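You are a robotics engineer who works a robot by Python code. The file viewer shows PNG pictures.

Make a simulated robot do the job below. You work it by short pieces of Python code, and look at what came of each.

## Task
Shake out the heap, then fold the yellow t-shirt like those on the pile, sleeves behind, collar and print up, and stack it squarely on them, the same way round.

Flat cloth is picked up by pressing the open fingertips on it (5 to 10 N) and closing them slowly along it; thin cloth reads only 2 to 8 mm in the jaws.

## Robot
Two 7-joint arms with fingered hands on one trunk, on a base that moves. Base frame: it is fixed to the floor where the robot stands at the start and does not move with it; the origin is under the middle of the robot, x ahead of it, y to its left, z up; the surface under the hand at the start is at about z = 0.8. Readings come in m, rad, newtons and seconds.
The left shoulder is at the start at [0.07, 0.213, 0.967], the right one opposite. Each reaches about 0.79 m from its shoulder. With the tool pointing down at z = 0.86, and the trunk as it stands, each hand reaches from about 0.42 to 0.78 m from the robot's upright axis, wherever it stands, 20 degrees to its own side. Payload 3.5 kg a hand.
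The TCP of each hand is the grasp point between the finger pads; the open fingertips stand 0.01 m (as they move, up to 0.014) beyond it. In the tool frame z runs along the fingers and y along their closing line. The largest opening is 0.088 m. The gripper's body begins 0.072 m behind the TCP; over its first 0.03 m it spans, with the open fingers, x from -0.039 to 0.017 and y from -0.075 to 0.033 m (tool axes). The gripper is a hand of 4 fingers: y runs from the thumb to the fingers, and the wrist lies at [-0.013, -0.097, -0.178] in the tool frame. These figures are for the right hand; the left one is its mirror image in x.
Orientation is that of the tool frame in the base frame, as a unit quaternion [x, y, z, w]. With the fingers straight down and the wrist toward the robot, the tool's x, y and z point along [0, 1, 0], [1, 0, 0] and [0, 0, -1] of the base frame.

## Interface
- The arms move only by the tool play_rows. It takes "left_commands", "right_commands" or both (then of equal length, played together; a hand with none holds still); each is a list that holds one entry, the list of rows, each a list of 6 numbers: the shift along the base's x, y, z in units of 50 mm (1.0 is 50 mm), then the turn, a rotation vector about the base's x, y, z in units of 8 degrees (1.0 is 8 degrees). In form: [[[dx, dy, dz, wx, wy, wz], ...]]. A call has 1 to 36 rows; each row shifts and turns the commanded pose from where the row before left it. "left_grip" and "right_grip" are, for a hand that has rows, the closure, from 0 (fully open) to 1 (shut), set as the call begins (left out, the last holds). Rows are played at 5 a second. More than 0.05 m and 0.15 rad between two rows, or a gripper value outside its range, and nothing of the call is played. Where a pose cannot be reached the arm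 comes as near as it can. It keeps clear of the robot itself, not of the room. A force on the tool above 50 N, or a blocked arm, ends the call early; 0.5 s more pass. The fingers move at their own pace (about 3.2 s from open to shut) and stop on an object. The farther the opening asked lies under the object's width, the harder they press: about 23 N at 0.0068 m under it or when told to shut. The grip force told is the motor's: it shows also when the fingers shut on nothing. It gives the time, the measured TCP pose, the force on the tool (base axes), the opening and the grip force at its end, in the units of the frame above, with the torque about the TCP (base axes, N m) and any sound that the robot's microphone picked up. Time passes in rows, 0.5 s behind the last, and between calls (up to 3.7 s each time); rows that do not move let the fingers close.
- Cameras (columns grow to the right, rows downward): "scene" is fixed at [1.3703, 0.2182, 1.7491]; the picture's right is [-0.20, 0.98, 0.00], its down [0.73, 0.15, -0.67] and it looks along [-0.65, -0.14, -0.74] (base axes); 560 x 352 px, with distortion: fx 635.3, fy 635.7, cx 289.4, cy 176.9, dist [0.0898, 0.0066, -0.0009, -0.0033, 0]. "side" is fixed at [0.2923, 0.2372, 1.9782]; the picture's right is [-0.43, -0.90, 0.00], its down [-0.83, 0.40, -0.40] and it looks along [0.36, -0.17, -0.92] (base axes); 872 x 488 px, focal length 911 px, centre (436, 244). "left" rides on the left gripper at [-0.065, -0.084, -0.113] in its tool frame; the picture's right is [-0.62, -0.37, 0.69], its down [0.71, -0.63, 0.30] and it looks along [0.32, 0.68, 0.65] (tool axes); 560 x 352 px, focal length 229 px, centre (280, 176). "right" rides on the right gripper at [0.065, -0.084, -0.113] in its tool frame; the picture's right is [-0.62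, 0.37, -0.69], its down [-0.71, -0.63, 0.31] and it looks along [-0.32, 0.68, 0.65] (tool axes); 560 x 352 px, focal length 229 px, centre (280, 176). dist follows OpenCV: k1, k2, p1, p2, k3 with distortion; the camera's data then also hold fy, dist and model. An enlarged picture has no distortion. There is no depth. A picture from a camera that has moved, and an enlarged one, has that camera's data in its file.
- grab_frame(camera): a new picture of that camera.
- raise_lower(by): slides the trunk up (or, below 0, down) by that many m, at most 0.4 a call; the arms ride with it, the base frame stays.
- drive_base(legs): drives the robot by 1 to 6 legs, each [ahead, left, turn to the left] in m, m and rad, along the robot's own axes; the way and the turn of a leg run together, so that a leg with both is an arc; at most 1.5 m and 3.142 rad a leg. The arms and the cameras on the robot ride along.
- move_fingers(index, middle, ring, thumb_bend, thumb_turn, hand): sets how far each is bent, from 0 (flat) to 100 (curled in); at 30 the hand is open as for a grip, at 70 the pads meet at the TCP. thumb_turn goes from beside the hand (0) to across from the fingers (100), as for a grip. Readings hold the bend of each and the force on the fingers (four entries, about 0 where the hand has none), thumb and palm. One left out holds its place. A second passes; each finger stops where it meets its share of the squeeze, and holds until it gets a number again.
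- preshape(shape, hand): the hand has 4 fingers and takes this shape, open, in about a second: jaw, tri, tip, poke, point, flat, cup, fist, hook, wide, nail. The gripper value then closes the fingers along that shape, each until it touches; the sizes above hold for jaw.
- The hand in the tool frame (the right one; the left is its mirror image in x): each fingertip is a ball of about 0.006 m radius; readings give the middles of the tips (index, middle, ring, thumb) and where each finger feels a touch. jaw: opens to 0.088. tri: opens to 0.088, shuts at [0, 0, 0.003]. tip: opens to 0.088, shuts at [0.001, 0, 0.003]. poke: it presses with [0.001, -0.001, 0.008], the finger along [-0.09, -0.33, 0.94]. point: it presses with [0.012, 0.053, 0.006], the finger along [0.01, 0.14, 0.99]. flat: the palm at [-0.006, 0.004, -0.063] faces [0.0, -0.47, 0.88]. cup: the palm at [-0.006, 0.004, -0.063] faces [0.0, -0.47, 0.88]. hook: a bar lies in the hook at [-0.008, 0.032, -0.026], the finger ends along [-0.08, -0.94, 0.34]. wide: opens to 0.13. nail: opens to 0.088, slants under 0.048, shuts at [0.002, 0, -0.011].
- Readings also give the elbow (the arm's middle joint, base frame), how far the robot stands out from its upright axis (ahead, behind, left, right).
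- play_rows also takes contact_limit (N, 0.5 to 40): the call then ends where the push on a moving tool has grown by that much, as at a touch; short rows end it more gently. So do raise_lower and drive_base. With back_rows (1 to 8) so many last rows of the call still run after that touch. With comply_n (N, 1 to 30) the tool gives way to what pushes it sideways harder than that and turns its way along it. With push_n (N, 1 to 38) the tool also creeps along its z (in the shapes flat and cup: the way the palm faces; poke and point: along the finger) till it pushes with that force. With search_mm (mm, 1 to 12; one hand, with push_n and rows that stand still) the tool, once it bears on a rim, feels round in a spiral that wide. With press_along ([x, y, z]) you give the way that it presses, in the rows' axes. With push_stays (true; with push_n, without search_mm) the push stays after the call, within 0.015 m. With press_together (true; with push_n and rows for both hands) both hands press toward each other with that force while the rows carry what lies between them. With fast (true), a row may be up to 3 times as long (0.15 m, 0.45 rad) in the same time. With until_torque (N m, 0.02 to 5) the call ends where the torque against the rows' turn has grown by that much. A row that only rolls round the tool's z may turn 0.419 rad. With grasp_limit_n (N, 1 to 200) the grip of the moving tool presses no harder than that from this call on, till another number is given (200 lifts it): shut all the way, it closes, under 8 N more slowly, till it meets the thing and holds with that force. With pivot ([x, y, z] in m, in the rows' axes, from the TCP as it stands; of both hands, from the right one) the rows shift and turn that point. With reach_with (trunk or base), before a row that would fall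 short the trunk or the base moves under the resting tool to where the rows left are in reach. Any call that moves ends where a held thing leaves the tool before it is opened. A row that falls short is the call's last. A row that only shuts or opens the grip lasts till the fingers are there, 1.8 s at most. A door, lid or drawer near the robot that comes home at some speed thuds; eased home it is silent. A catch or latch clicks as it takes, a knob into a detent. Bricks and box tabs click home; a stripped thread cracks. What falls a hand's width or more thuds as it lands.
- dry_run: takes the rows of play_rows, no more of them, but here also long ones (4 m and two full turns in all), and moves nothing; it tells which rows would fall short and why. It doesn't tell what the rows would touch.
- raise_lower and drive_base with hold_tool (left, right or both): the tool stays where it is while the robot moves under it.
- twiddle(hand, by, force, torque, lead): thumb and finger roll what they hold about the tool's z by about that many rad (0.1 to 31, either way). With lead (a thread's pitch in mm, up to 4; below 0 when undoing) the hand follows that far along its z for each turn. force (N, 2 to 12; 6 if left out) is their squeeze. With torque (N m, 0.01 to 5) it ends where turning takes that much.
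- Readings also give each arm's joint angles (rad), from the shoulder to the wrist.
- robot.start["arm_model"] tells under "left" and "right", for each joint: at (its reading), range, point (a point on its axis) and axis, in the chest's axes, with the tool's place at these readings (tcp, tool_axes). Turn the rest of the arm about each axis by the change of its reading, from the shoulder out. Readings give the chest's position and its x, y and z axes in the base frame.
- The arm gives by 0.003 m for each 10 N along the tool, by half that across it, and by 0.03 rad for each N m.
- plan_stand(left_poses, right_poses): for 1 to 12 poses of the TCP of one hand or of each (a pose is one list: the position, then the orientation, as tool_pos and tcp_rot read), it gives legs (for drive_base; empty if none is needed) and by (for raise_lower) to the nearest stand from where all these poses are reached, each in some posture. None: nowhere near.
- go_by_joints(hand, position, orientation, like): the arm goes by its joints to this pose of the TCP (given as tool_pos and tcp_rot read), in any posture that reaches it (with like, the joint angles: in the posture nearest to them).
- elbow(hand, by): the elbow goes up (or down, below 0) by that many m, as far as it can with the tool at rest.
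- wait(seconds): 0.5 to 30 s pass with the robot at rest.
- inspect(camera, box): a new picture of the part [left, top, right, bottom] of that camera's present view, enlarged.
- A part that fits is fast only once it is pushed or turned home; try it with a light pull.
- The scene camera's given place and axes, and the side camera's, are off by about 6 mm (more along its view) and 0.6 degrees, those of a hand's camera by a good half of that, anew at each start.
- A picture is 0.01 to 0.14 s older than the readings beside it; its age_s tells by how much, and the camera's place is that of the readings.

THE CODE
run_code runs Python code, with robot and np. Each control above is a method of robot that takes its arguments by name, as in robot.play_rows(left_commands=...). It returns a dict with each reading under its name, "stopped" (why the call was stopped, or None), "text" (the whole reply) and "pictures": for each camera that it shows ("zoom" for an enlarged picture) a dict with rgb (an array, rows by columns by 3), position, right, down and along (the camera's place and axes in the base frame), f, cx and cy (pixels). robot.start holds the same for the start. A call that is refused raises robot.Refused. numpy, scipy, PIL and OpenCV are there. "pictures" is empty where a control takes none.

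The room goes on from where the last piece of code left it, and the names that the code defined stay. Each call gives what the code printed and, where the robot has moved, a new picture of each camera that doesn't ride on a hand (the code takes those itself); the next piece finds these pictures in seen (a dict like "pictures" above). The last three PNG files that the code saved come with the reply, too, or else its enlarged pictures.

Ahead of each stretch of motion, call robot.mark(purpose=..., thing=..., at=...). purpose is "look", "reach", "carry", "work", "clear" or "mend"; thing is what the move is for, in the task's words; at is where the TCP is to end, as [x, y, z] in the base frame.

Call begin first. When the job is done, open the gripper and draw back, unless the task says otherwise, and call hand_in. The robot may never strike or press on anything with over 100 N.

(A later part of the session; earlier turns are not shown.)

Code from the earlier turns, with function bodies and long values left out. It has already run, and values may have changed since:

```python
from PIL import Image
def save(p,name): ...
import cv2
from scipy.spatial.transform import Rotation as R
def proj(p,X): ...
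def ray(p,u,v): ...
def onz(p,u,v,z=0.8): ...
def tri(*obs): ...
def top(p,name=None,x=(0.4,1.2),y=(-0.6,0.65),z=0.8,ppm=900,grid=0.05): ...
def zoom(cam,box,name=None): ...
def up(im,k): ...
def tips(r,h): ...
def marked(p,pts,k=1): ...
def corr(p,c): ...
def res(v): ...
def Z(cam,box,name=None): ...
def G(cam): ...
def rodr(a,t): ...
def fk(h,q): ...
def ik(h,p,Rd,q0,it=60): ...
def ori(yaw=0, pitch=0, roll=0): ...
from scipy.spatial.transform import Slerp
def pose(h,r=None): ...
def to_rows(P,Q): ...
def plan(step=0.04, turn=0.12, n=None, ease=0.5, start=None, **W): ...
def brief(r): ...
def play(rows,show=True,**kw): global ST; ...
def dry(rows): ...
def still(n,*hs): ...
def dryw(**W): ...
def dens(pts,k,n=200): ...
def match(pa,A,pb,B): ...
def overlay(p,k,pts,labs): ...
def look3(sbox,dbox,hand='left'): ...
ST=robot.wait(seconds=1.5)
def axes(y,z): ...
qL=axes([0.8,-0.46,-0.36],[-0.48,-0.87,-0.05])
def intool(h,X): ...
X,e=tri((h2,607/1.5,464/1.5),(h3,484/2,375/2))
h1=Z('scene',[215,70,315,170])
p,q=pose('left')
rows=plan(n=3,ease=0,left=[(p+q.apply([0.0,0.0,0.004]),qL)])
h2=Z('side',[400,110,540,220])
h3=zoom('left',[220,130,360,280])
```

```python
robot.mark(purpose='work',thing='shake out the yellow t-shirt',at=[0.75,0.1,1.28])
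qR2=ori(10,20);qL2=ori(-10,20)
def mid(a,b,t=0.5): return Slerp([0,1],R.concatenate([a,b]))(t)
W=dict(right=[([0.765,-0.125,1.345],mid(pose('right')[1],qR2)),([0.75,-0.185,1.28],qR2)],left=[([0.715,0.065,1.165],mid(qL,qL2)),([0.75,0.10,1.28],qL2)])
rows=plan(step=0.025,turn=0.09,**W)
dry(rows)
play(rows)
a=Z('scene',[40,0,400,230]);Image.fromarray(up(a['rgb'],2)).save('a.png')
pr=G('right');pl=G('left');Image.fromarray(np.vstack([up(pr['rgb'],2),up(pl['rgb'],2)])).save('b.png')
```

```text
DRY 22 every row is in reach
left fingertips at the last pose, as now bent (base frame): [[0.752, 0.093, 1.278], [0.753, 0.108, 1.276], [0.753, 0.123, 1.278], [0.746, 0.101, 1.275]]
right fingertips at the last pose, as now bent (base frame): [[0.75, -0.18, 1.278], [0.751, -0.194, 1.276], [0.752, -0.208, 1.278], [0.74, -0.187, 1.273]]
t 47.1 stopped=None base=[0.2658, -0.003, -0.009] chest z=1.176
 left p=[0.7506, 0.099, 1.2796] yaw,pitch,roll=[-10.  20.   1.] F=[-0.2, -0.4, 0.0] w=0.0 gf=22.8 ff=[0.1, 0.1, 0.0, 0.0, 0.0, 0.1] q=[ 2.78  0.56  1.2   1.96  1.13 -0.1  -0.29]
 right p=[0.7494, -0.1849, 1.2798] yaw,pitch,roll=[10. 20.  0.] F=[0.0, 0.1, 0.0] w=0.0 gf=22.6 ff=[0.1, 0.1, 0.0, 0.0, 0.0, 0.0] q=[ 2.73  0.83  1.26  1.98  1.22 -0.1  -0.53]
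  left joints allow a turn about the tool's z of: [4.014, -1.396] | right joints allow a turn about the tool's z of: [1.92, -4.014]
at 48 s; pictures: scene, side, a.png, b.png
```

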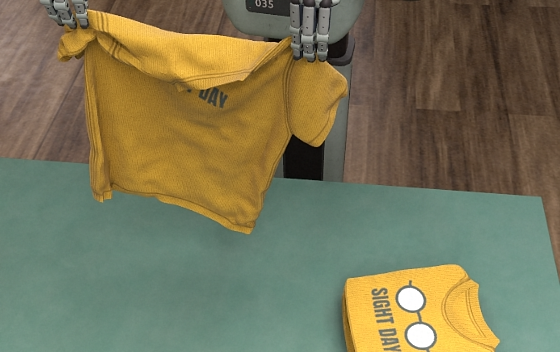

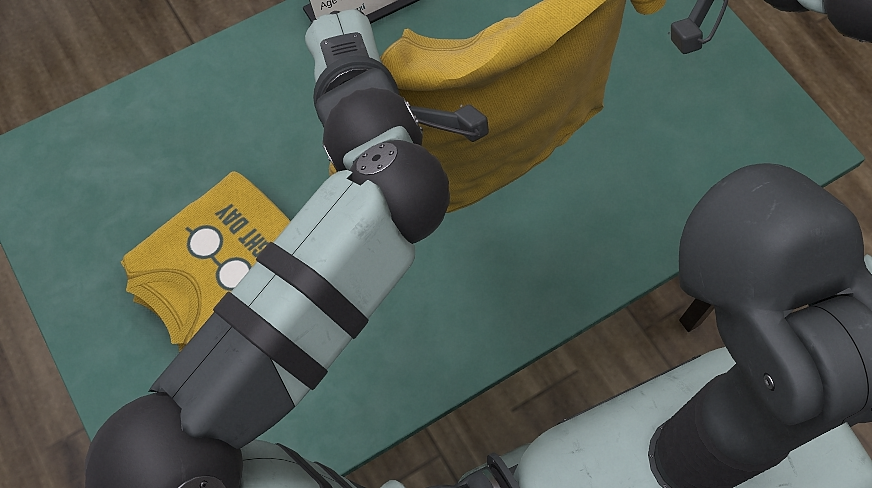

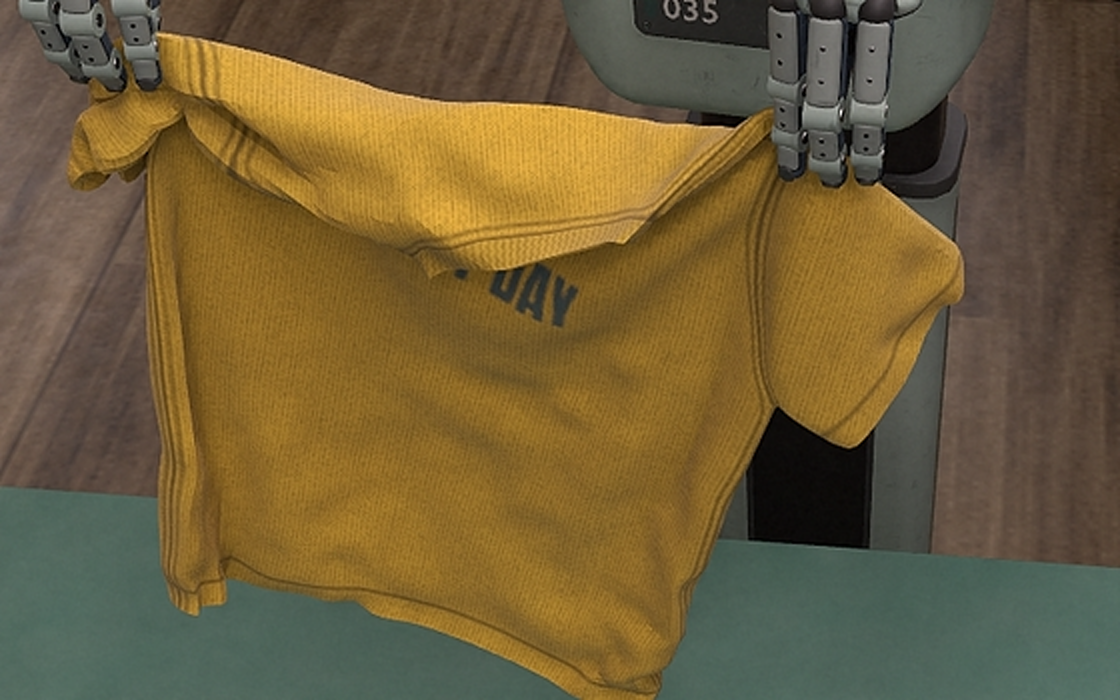

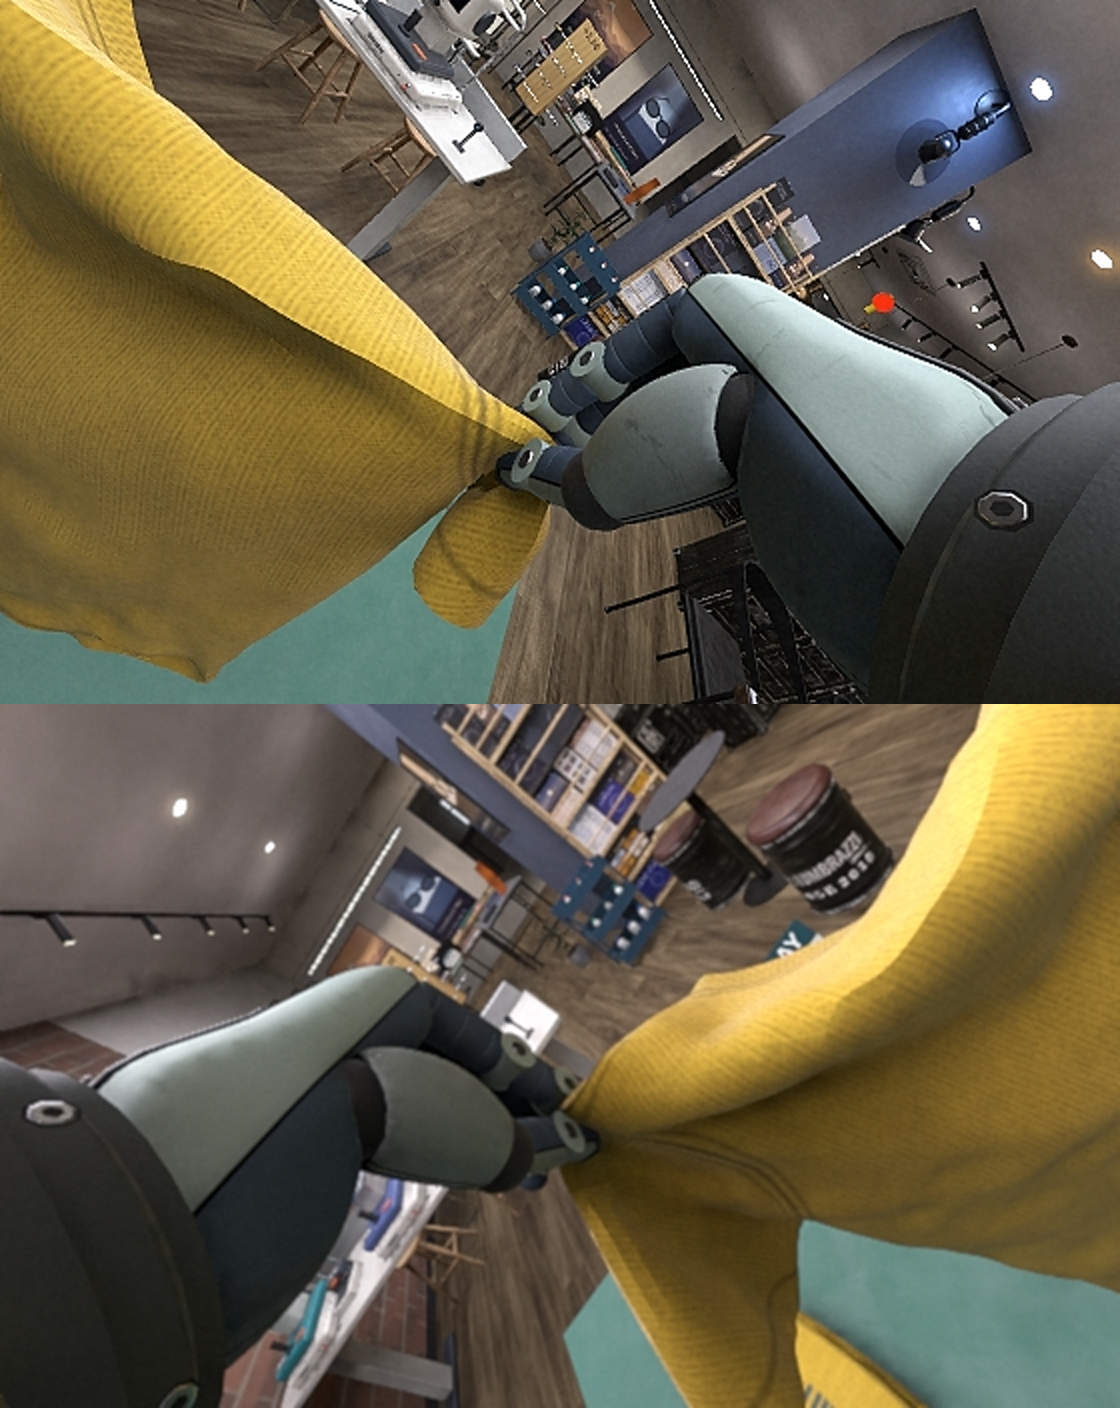

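```python
h1=Z('scene',[40,0,400,250]);Image.fromarray(up(h1['rgb'],2)).save('a.png')
h2=Z('side',[340,0,700,230]);Image.fromarray(up(h2['rgb'],1.5)).save('b.png')
h4=Z('scene',[40,0,200,100]);Image.fromarray(up(h4['rgb'],2)).save('c.png')
```

```text
at 52 s; pictures: a.png, b.png, c.png
```

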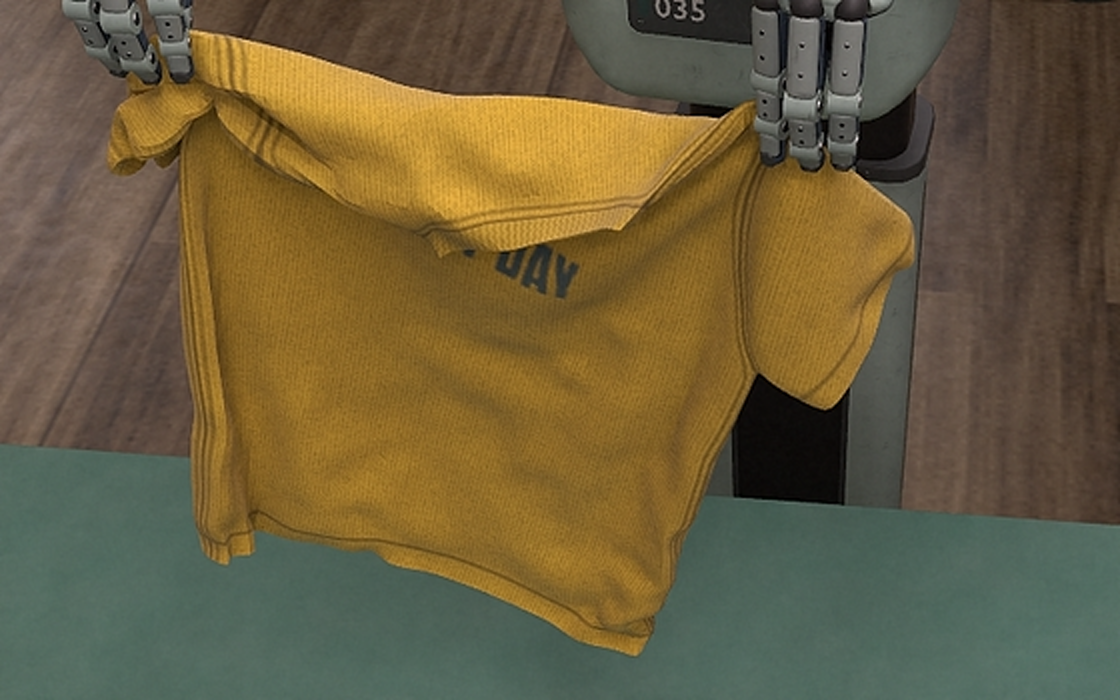

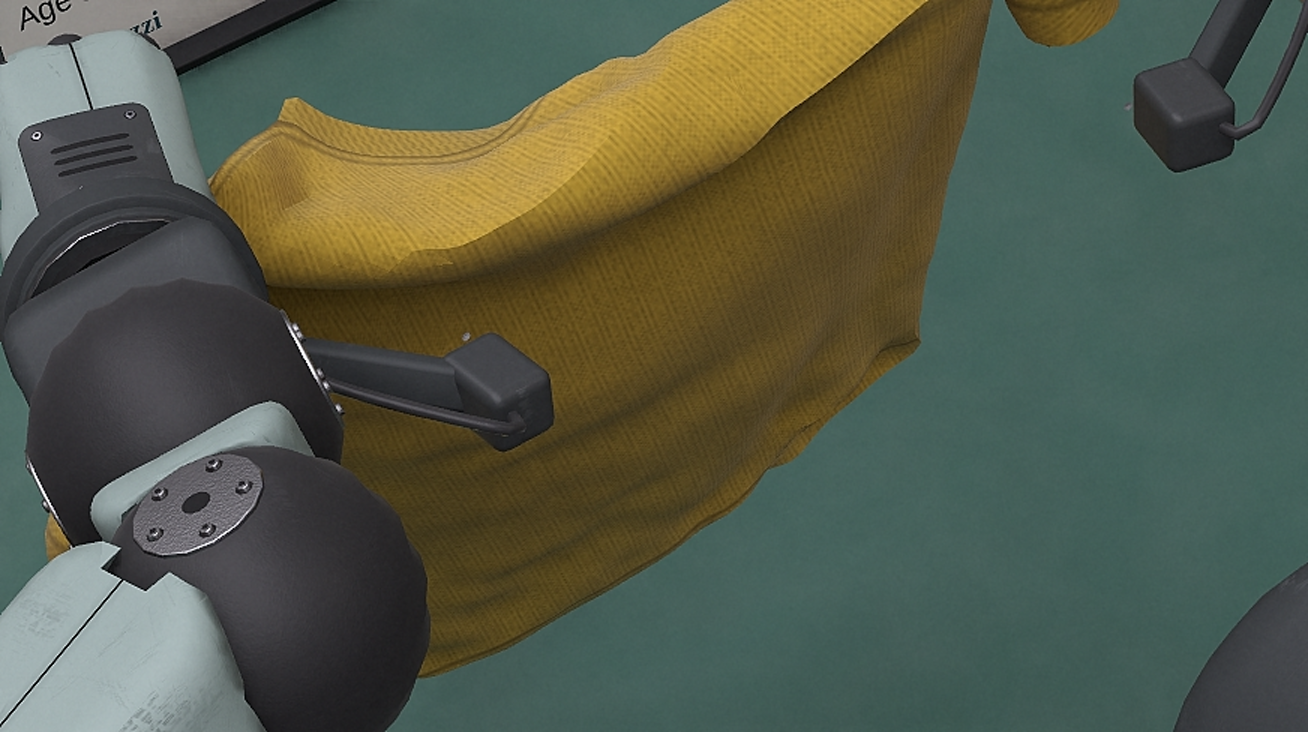

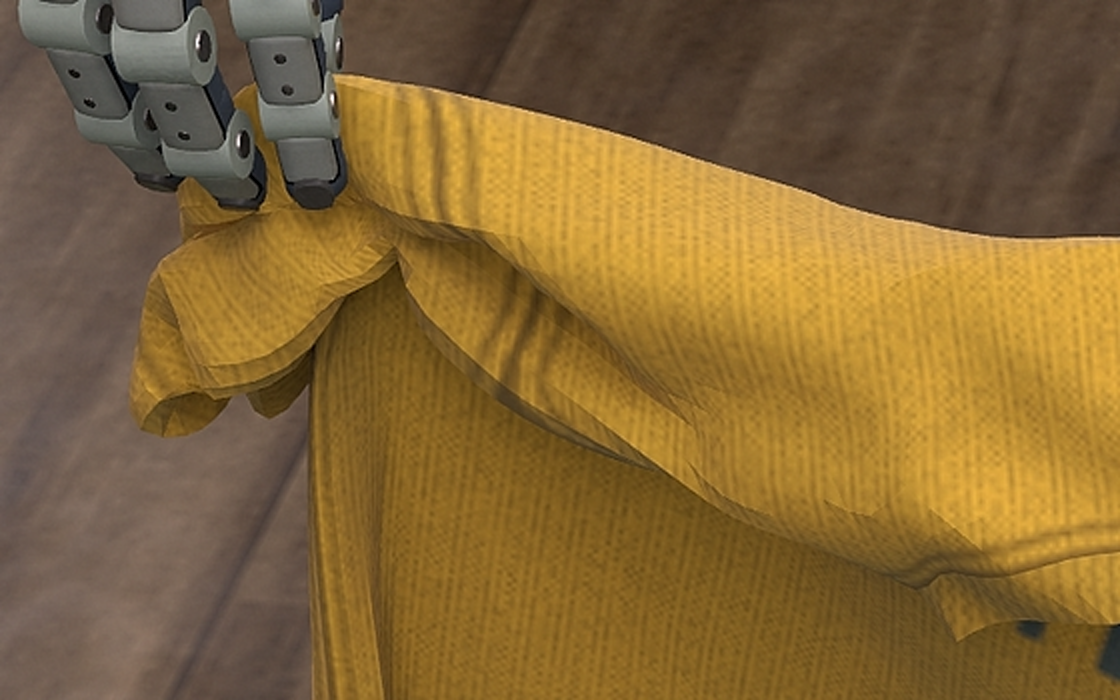

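```python
pr=G('right');pl=G('left')
print('collar L tip',tri((h1,622/2,230/2),(h2,291/1.5,98/1.5)))
print('collar R seam',tri((h1,428/2,232/2),(h2,540/1.5,97/1.5)))
print('hem R',tri((h1,255/2,525/2),(h2,920/1.5,343/1.5)))
print('armpit L',tri((h1,757/2,374/2),(pl,802/2,(1220-704)/2)))
def onx(p,u,v,x):
    d=ray(p,u,v);return p['position']+d*(x-p['position'][0])/d[0]
for nm,(u,v) in dict(hemL=(640,657),hemR=(215,560),armpit=(757,374),cuffLo=(828,408),cuffHi=(912,250)).items(): print(nm,onx(h1,u/2,v/2,0.75),onx(h1,u/2,v/2,0.77))
Image.fromarray(np.vstack([up(pr['rgb'],2),up(pl['rgb'],2)])).save('b.png')
```

```text
collar L tip (array([0.7891, 0.0335, 1.2501]), [array([-0.7, -0.2]), array([-1.1,  0.7])])
collar R seam (array([ 0.778 , -0.0543,  1.2217]), [array([7.7, 3.1]), array([12.4, -9.6])])
hem R (array([ 0.7607, -0.217 ,  0.9715]), [array([-6.7, -2.6]), array([-11. ,   8.1])])
armpit L (array([0.7638, 0.0862, 1.1497]), [array([-1.7,  0.1]), array([-0.9,  1.5])])
hemL [0.75   0.0128 0.8877] [0.77   0.0193 0.9156]
hemR [ 0.75   -0.2519  0.9144] [ 0.77   -0.2367  0.9414]
armpit [0.75   0.085  1.1364] [0.77   0.0892 1.1562]
cuffLo [0.75   0.1206 1.12  ] [0.77   0.1237 1.1404]
cuffHi [0.75   0.1558 1.2268] [0.77   0.1578 1.2437]
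at 52 s; pictures: b.png
```

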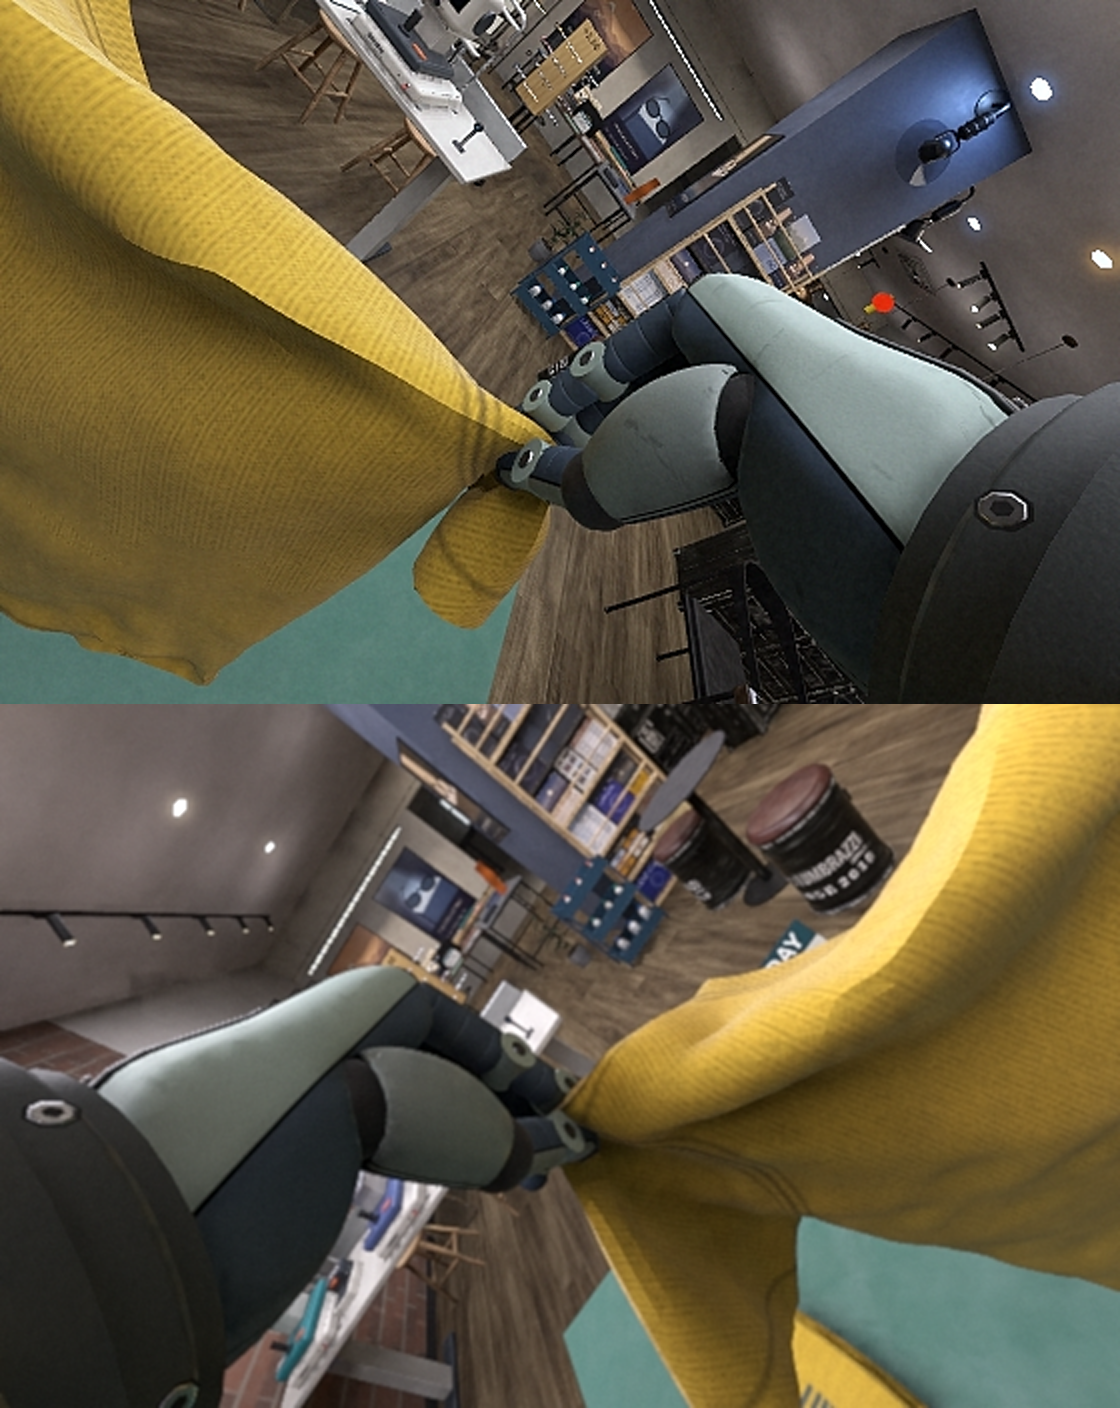

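```python
qR=axes([0.85,0.4,-0.3],[-0.42,0.9,-0.1])
qLh=ori(-70,30)
W=dict(left=[([0.765,0.075,1.345],mid(pose('left')[1],qLh)),([0.775,0.015,1.37],qLh)],right=[([0.73,-0.125,1.17],mid(pose('right')[1],qR)),([0.715,-0.035,1.085],qR)])
rows=plan(step=0.028,turn=0.10,**W)
d=dry(rows)
if 'every row' in d['text']:
    robot.mark(purpose='mend',thing='yellow t-shirt, right shoulder grip',at=[0.715,-0.035,1.085])
    play(rows)
    h1,h2,h3=look3([100,0,400,220],[380,0,700,260],'right')
```

```text
DRY 19 every row is in reach
left fingertips at the last pose, as now bent (base frame): [[0.771, 0.009, 1.368], [0.784, 0.018, 1.366], [0.796, 0.025, 1.368], [0.775, 0.018, 1.366]]
right fingertips at the last pose, as now bent (base frame): [[0.715, -0.031, 1.09], [0.71, -0.034, 1.077], [0.708, -0.04, 1.064], [0.704, -0.037, 1.087]]
t 56.5 stopped=None base=[0.2658, -0.003, -0.009] chest z=1.177
 left p=[0.775, 0.015, 1.3703] yaw,pitch,roll=[-70.  30.  -0.] F=[-0.3, -0.1, -0.8] w=0.0 gf=23.5 ff=[0.0, 0.1, 0.0, 0.0, 0.0, 0.0] q=[ 2.46  0.58  1.31  1.36  0.45 -0.78 -1.08]
 right p=[0.7146, -0.0353, 1.0849] yaw,pitch,roll=[-47. -71.  71.] F=[-0.2, -0.3, 0.6] w=0.0 gf=22.9 ff=[0.0, 0.0, 0.0, 0.0, 0.0, 0.0] q=[ 1.72  1.02  1.23  2.    0.07 -0.39  0.05]
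  left joints allow a turn about the tool's z of: [0.873, -1.92] | right joints allow a turn about the tool's z of: [2.443, -1.745]
at 57 s; pictures: scene, side, a.png, b.png, c.png
```

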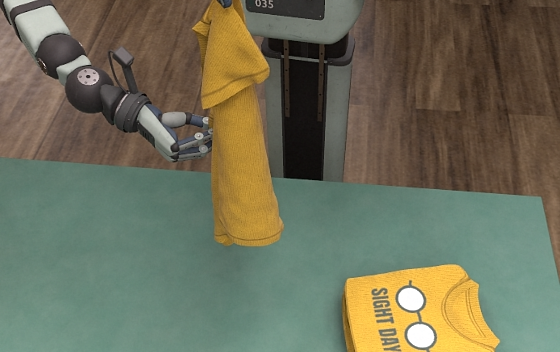

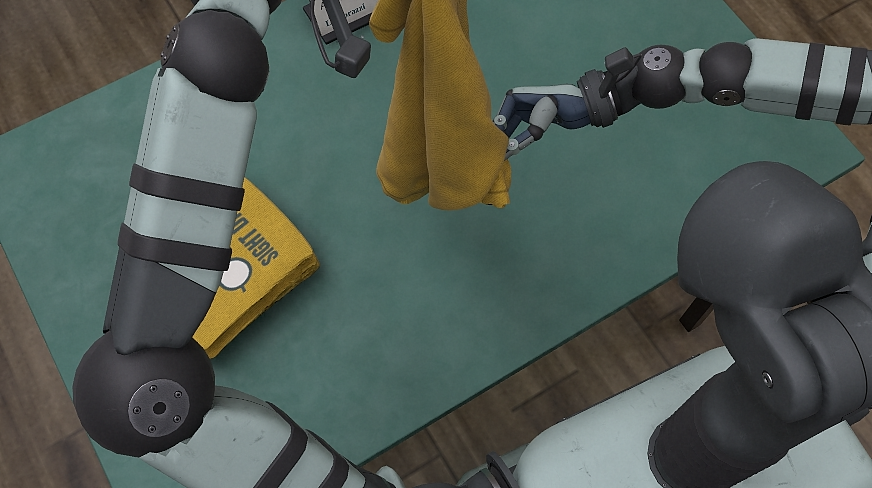

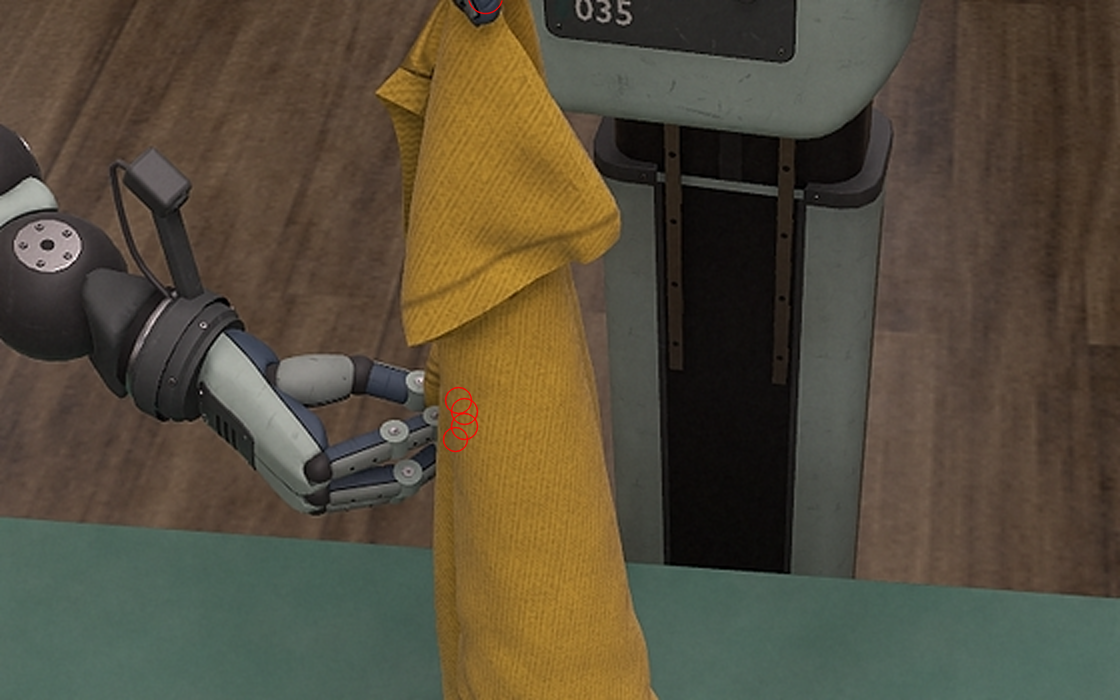

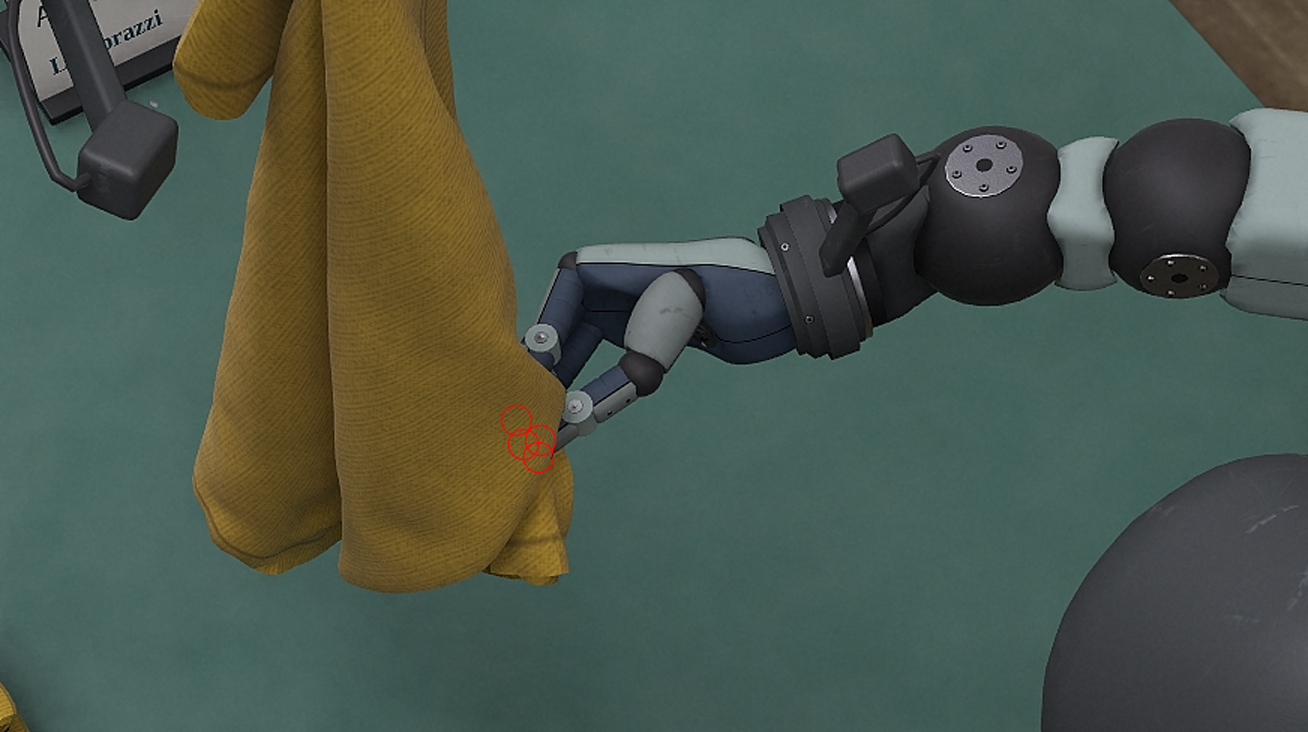

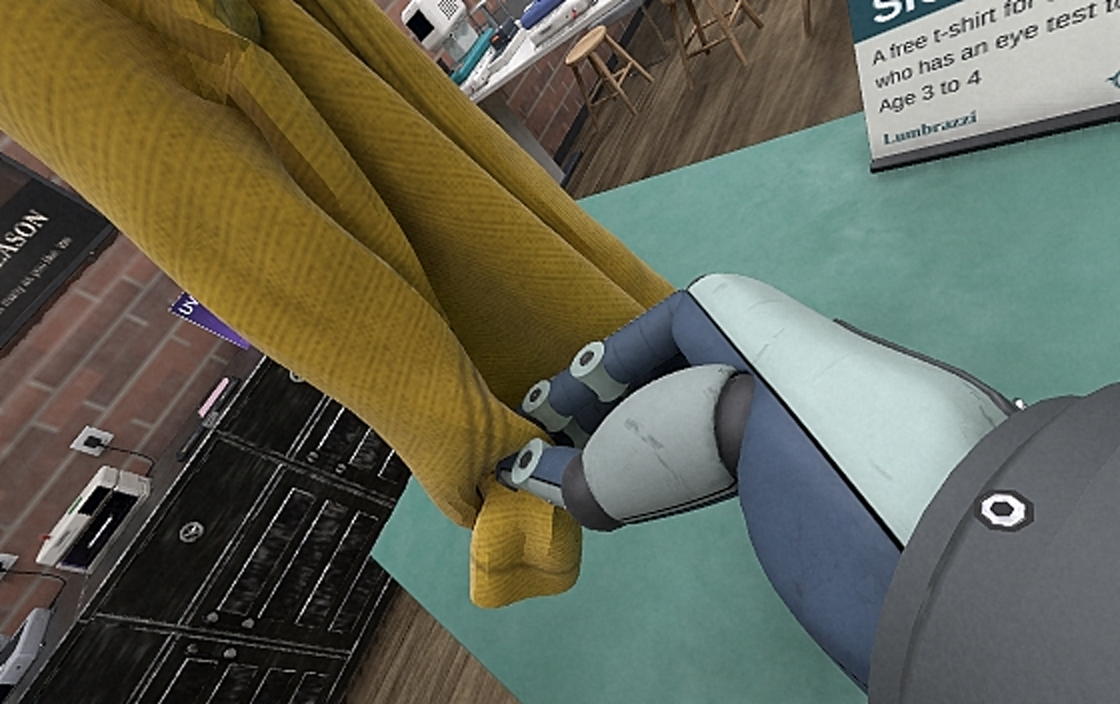

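```python
p,q=pose('right')
rows=plan(step=0.02,right=[(p+np.array([0.015,-0.10,0.01]),qR)]);rows['right']=[[0.]*6]*4+rows['right']
play(rows,right_grip=0.35)
ST=robot.wait(seconds=1.5)
h1,h2,h3=look3([100,0,400,250],[380,0,700,260],'right')
```

```text
t 61.0 stopped=None base=[0.2658, -0.003, -0.009] chest z=1.176
 left p=[0.7753, 0.0146, 1.3701] yaw,pitch,roll=[-70.  30.  -0.] F=[-0.5, 0.0, -0.5] w=0.0 gf=22.5 ff=[0.0, 0.1, 0.1, 0.0, 0.0, 0.0] q=[ 2.46  0.58  1.31  1.36  0.45 -0.79 -1.08]
 right p=[0.7293, -0.1359, 1.095] yaw,pitch,roll=[-47. -71.  71.] F=[-0.1, -0.2, 0.5] w=0.057 gf=0.1 ff=[0.0, 0.0, 0.0, 0.0, 0.1, 0.0] q=[ 1.78  1.21  1.22  1.87  0.16 -0.7  -0.02]
  right joints allow a turn about the tool's z of: [2.094, -1.571]
at 63 s; pictures: scene, side, a.png, b.png, c.png
```

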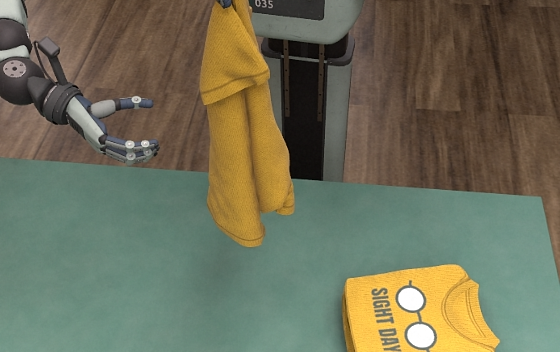

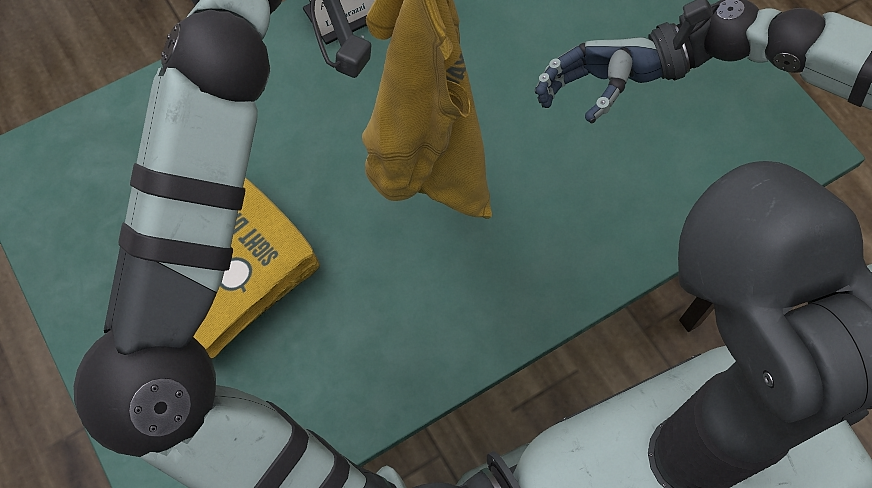

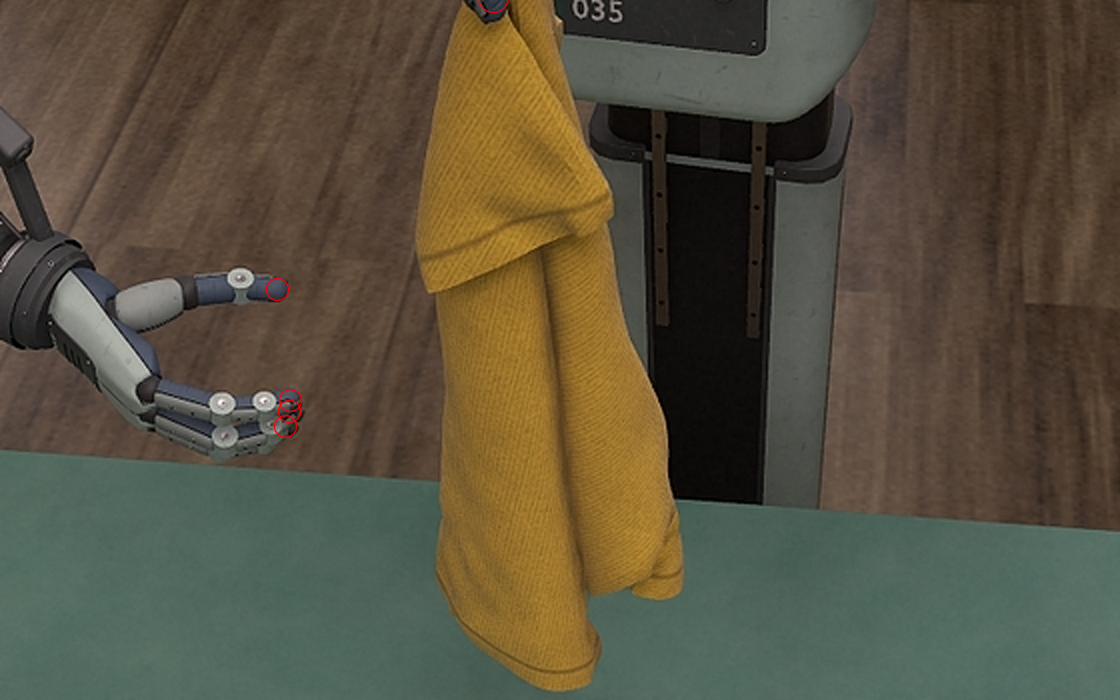

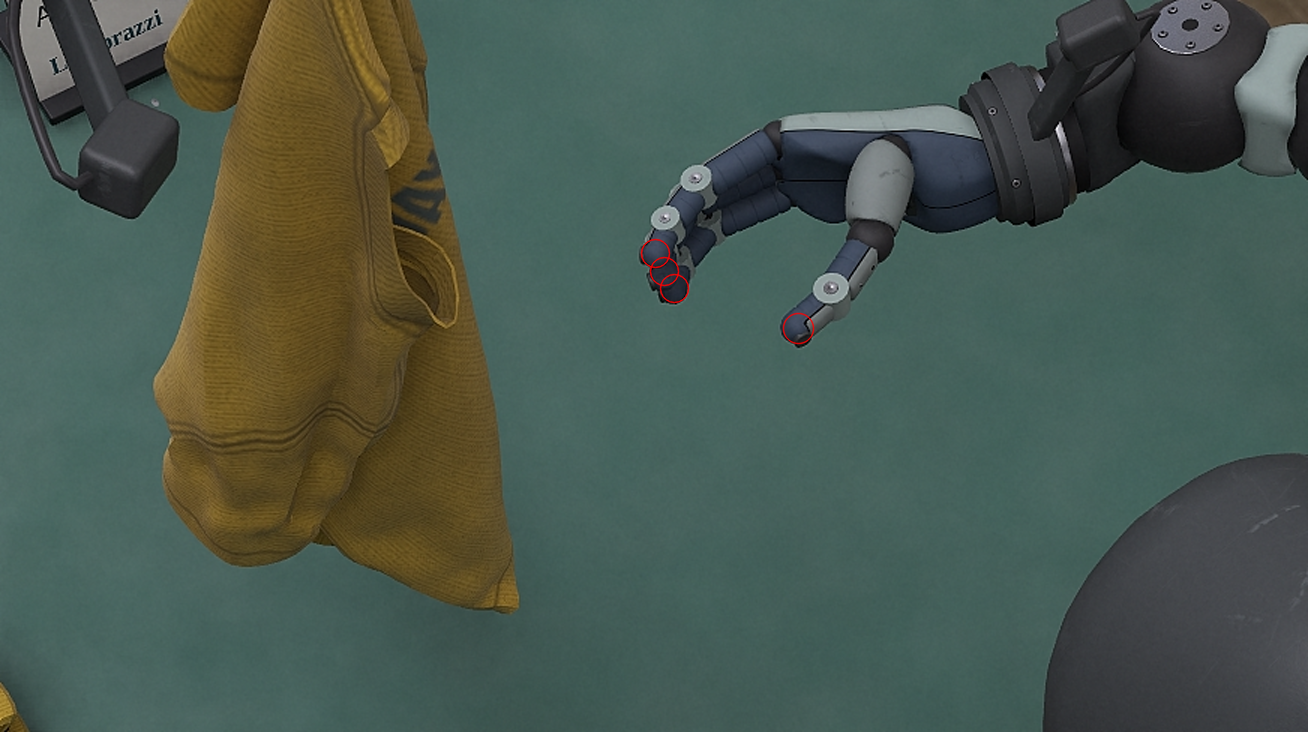

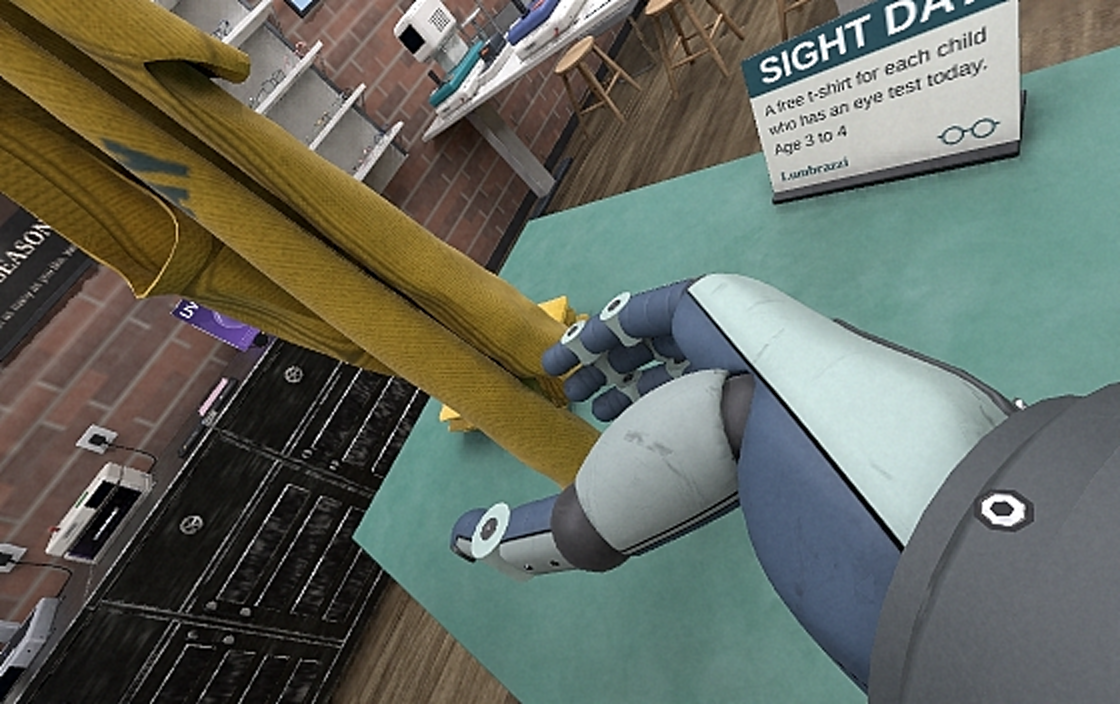

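```python
h2=Z('side',[370,70,510,220]);Image.fromarray(up(h2['rgb'],1.5)).save('a.png')
h3=zoom('right',[50,90,230,220]);Image.fromarray(cv2.convertScaleAbs(up(h3['rgb'],2),alpha=1.6)).save('b.png')
pl=G('left');Image.fromarray(up(pl['rgb'],2)).save('c.png')
```

```text
at 63 s; pictures: a.png, b.png, c.png
```

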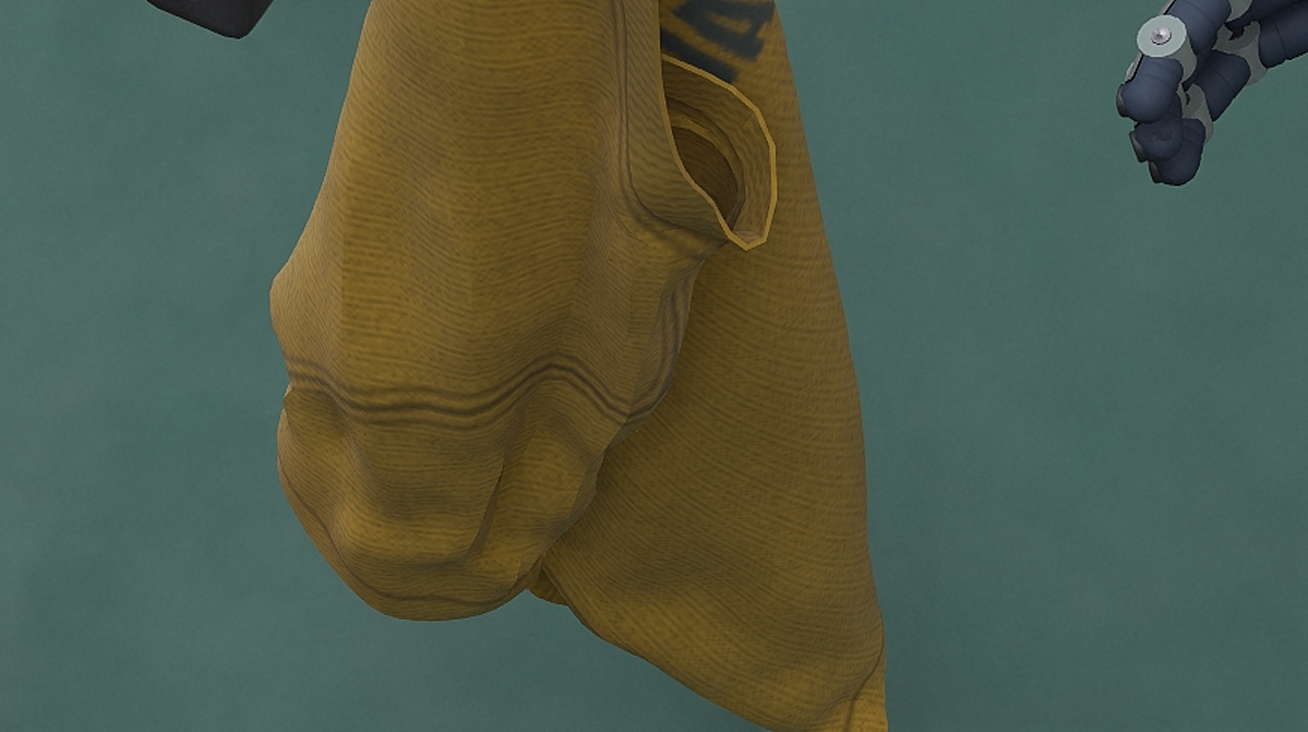

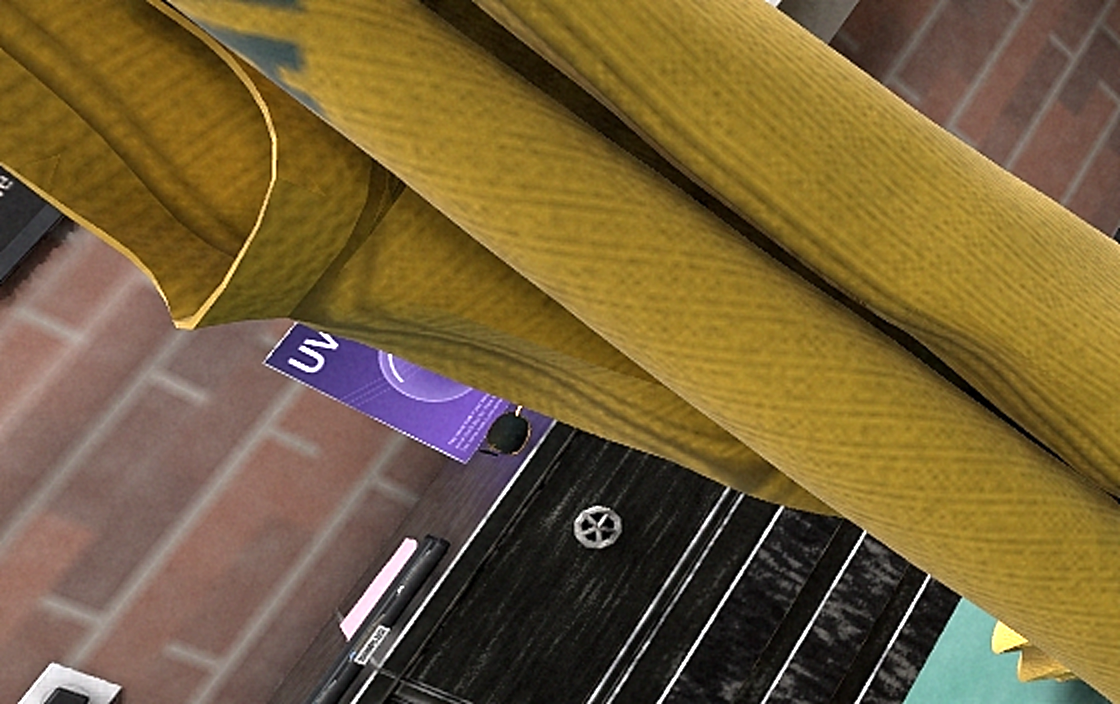

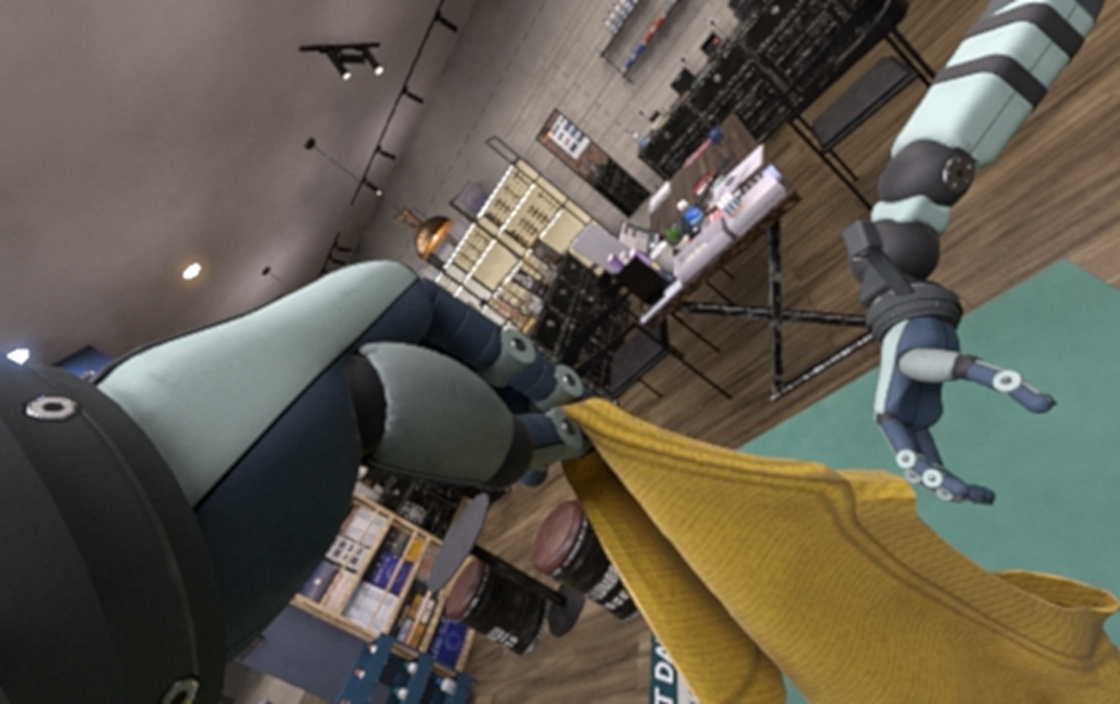

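```python
print('collar tip',tri((h2,750/1.5,247/1.5),(h3,183/2,326/2)))
print('collar seam',tri((h2,712/1.5,252/1.5),(h3,295/2,317/2)))
print('shoulder',tri((h2,640/1.5,418/1.5),(h3,740/2,485/2)))
match(h3,np.array([(400,355),(520,415),(640,452),(740,488),(830,515)])/2,h2,dens([(712,255),(690,310),(670,385),(640,420),(605,455),(590,505),(545,555)],1.5,100))
h1=Z('scene',[100,0,400,250]);h2w=Z('side',[380,0,700,260]);pr=G('right')
print('hem corner',tri((h1,436/2,578/2),(h2w,517/1.5,608/1.5)))
print('armpit?',tri((h1,680/2,515/2),(h2w,168/1.5,432/1.5)))
```

```text
collar tip (array([0.7006, 0.0169, 1.2051]), [array([-0.1, -0.3]), array([-0. ,  0.2])])
collar seam (array([0.7094, 0.0212, 1.1942]), [array([-0.9, -2.2]), array([-0.2,  2. ])])
shoulder (array([0.7213, 0.0319, 1.1142]), [array([-1.8, -3.4]), array([-0.4,  2.9])])
[200. 178.] -> 6 0.5 [0.7126 0.0211 1.1791]
[260. 208.] -> 22 0.2 [0.7135 0.0245 1.1578]
[320. 226.] -> 31 0.6 [0.7181 0.0238 1.1367]
[370. 244.] -> 42 0.1 [0.7218 0.0252 1.1163]
[415. 258.] -> 62 0.1 [0.7267 0.0357 1.0932]
hem corner (array([ 0.7177, -0.0586,  0.9003]), [array([10.6,  3.1]), array([ 16.1, -10.4])])
armpit? (array([0.7796, 0.0922, 1.0674]), [array([-1. , -0.2]), array([-1.4,  0.7])])
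at 63 s; pictures: 113_zoom.png, 114_zoom.png
```

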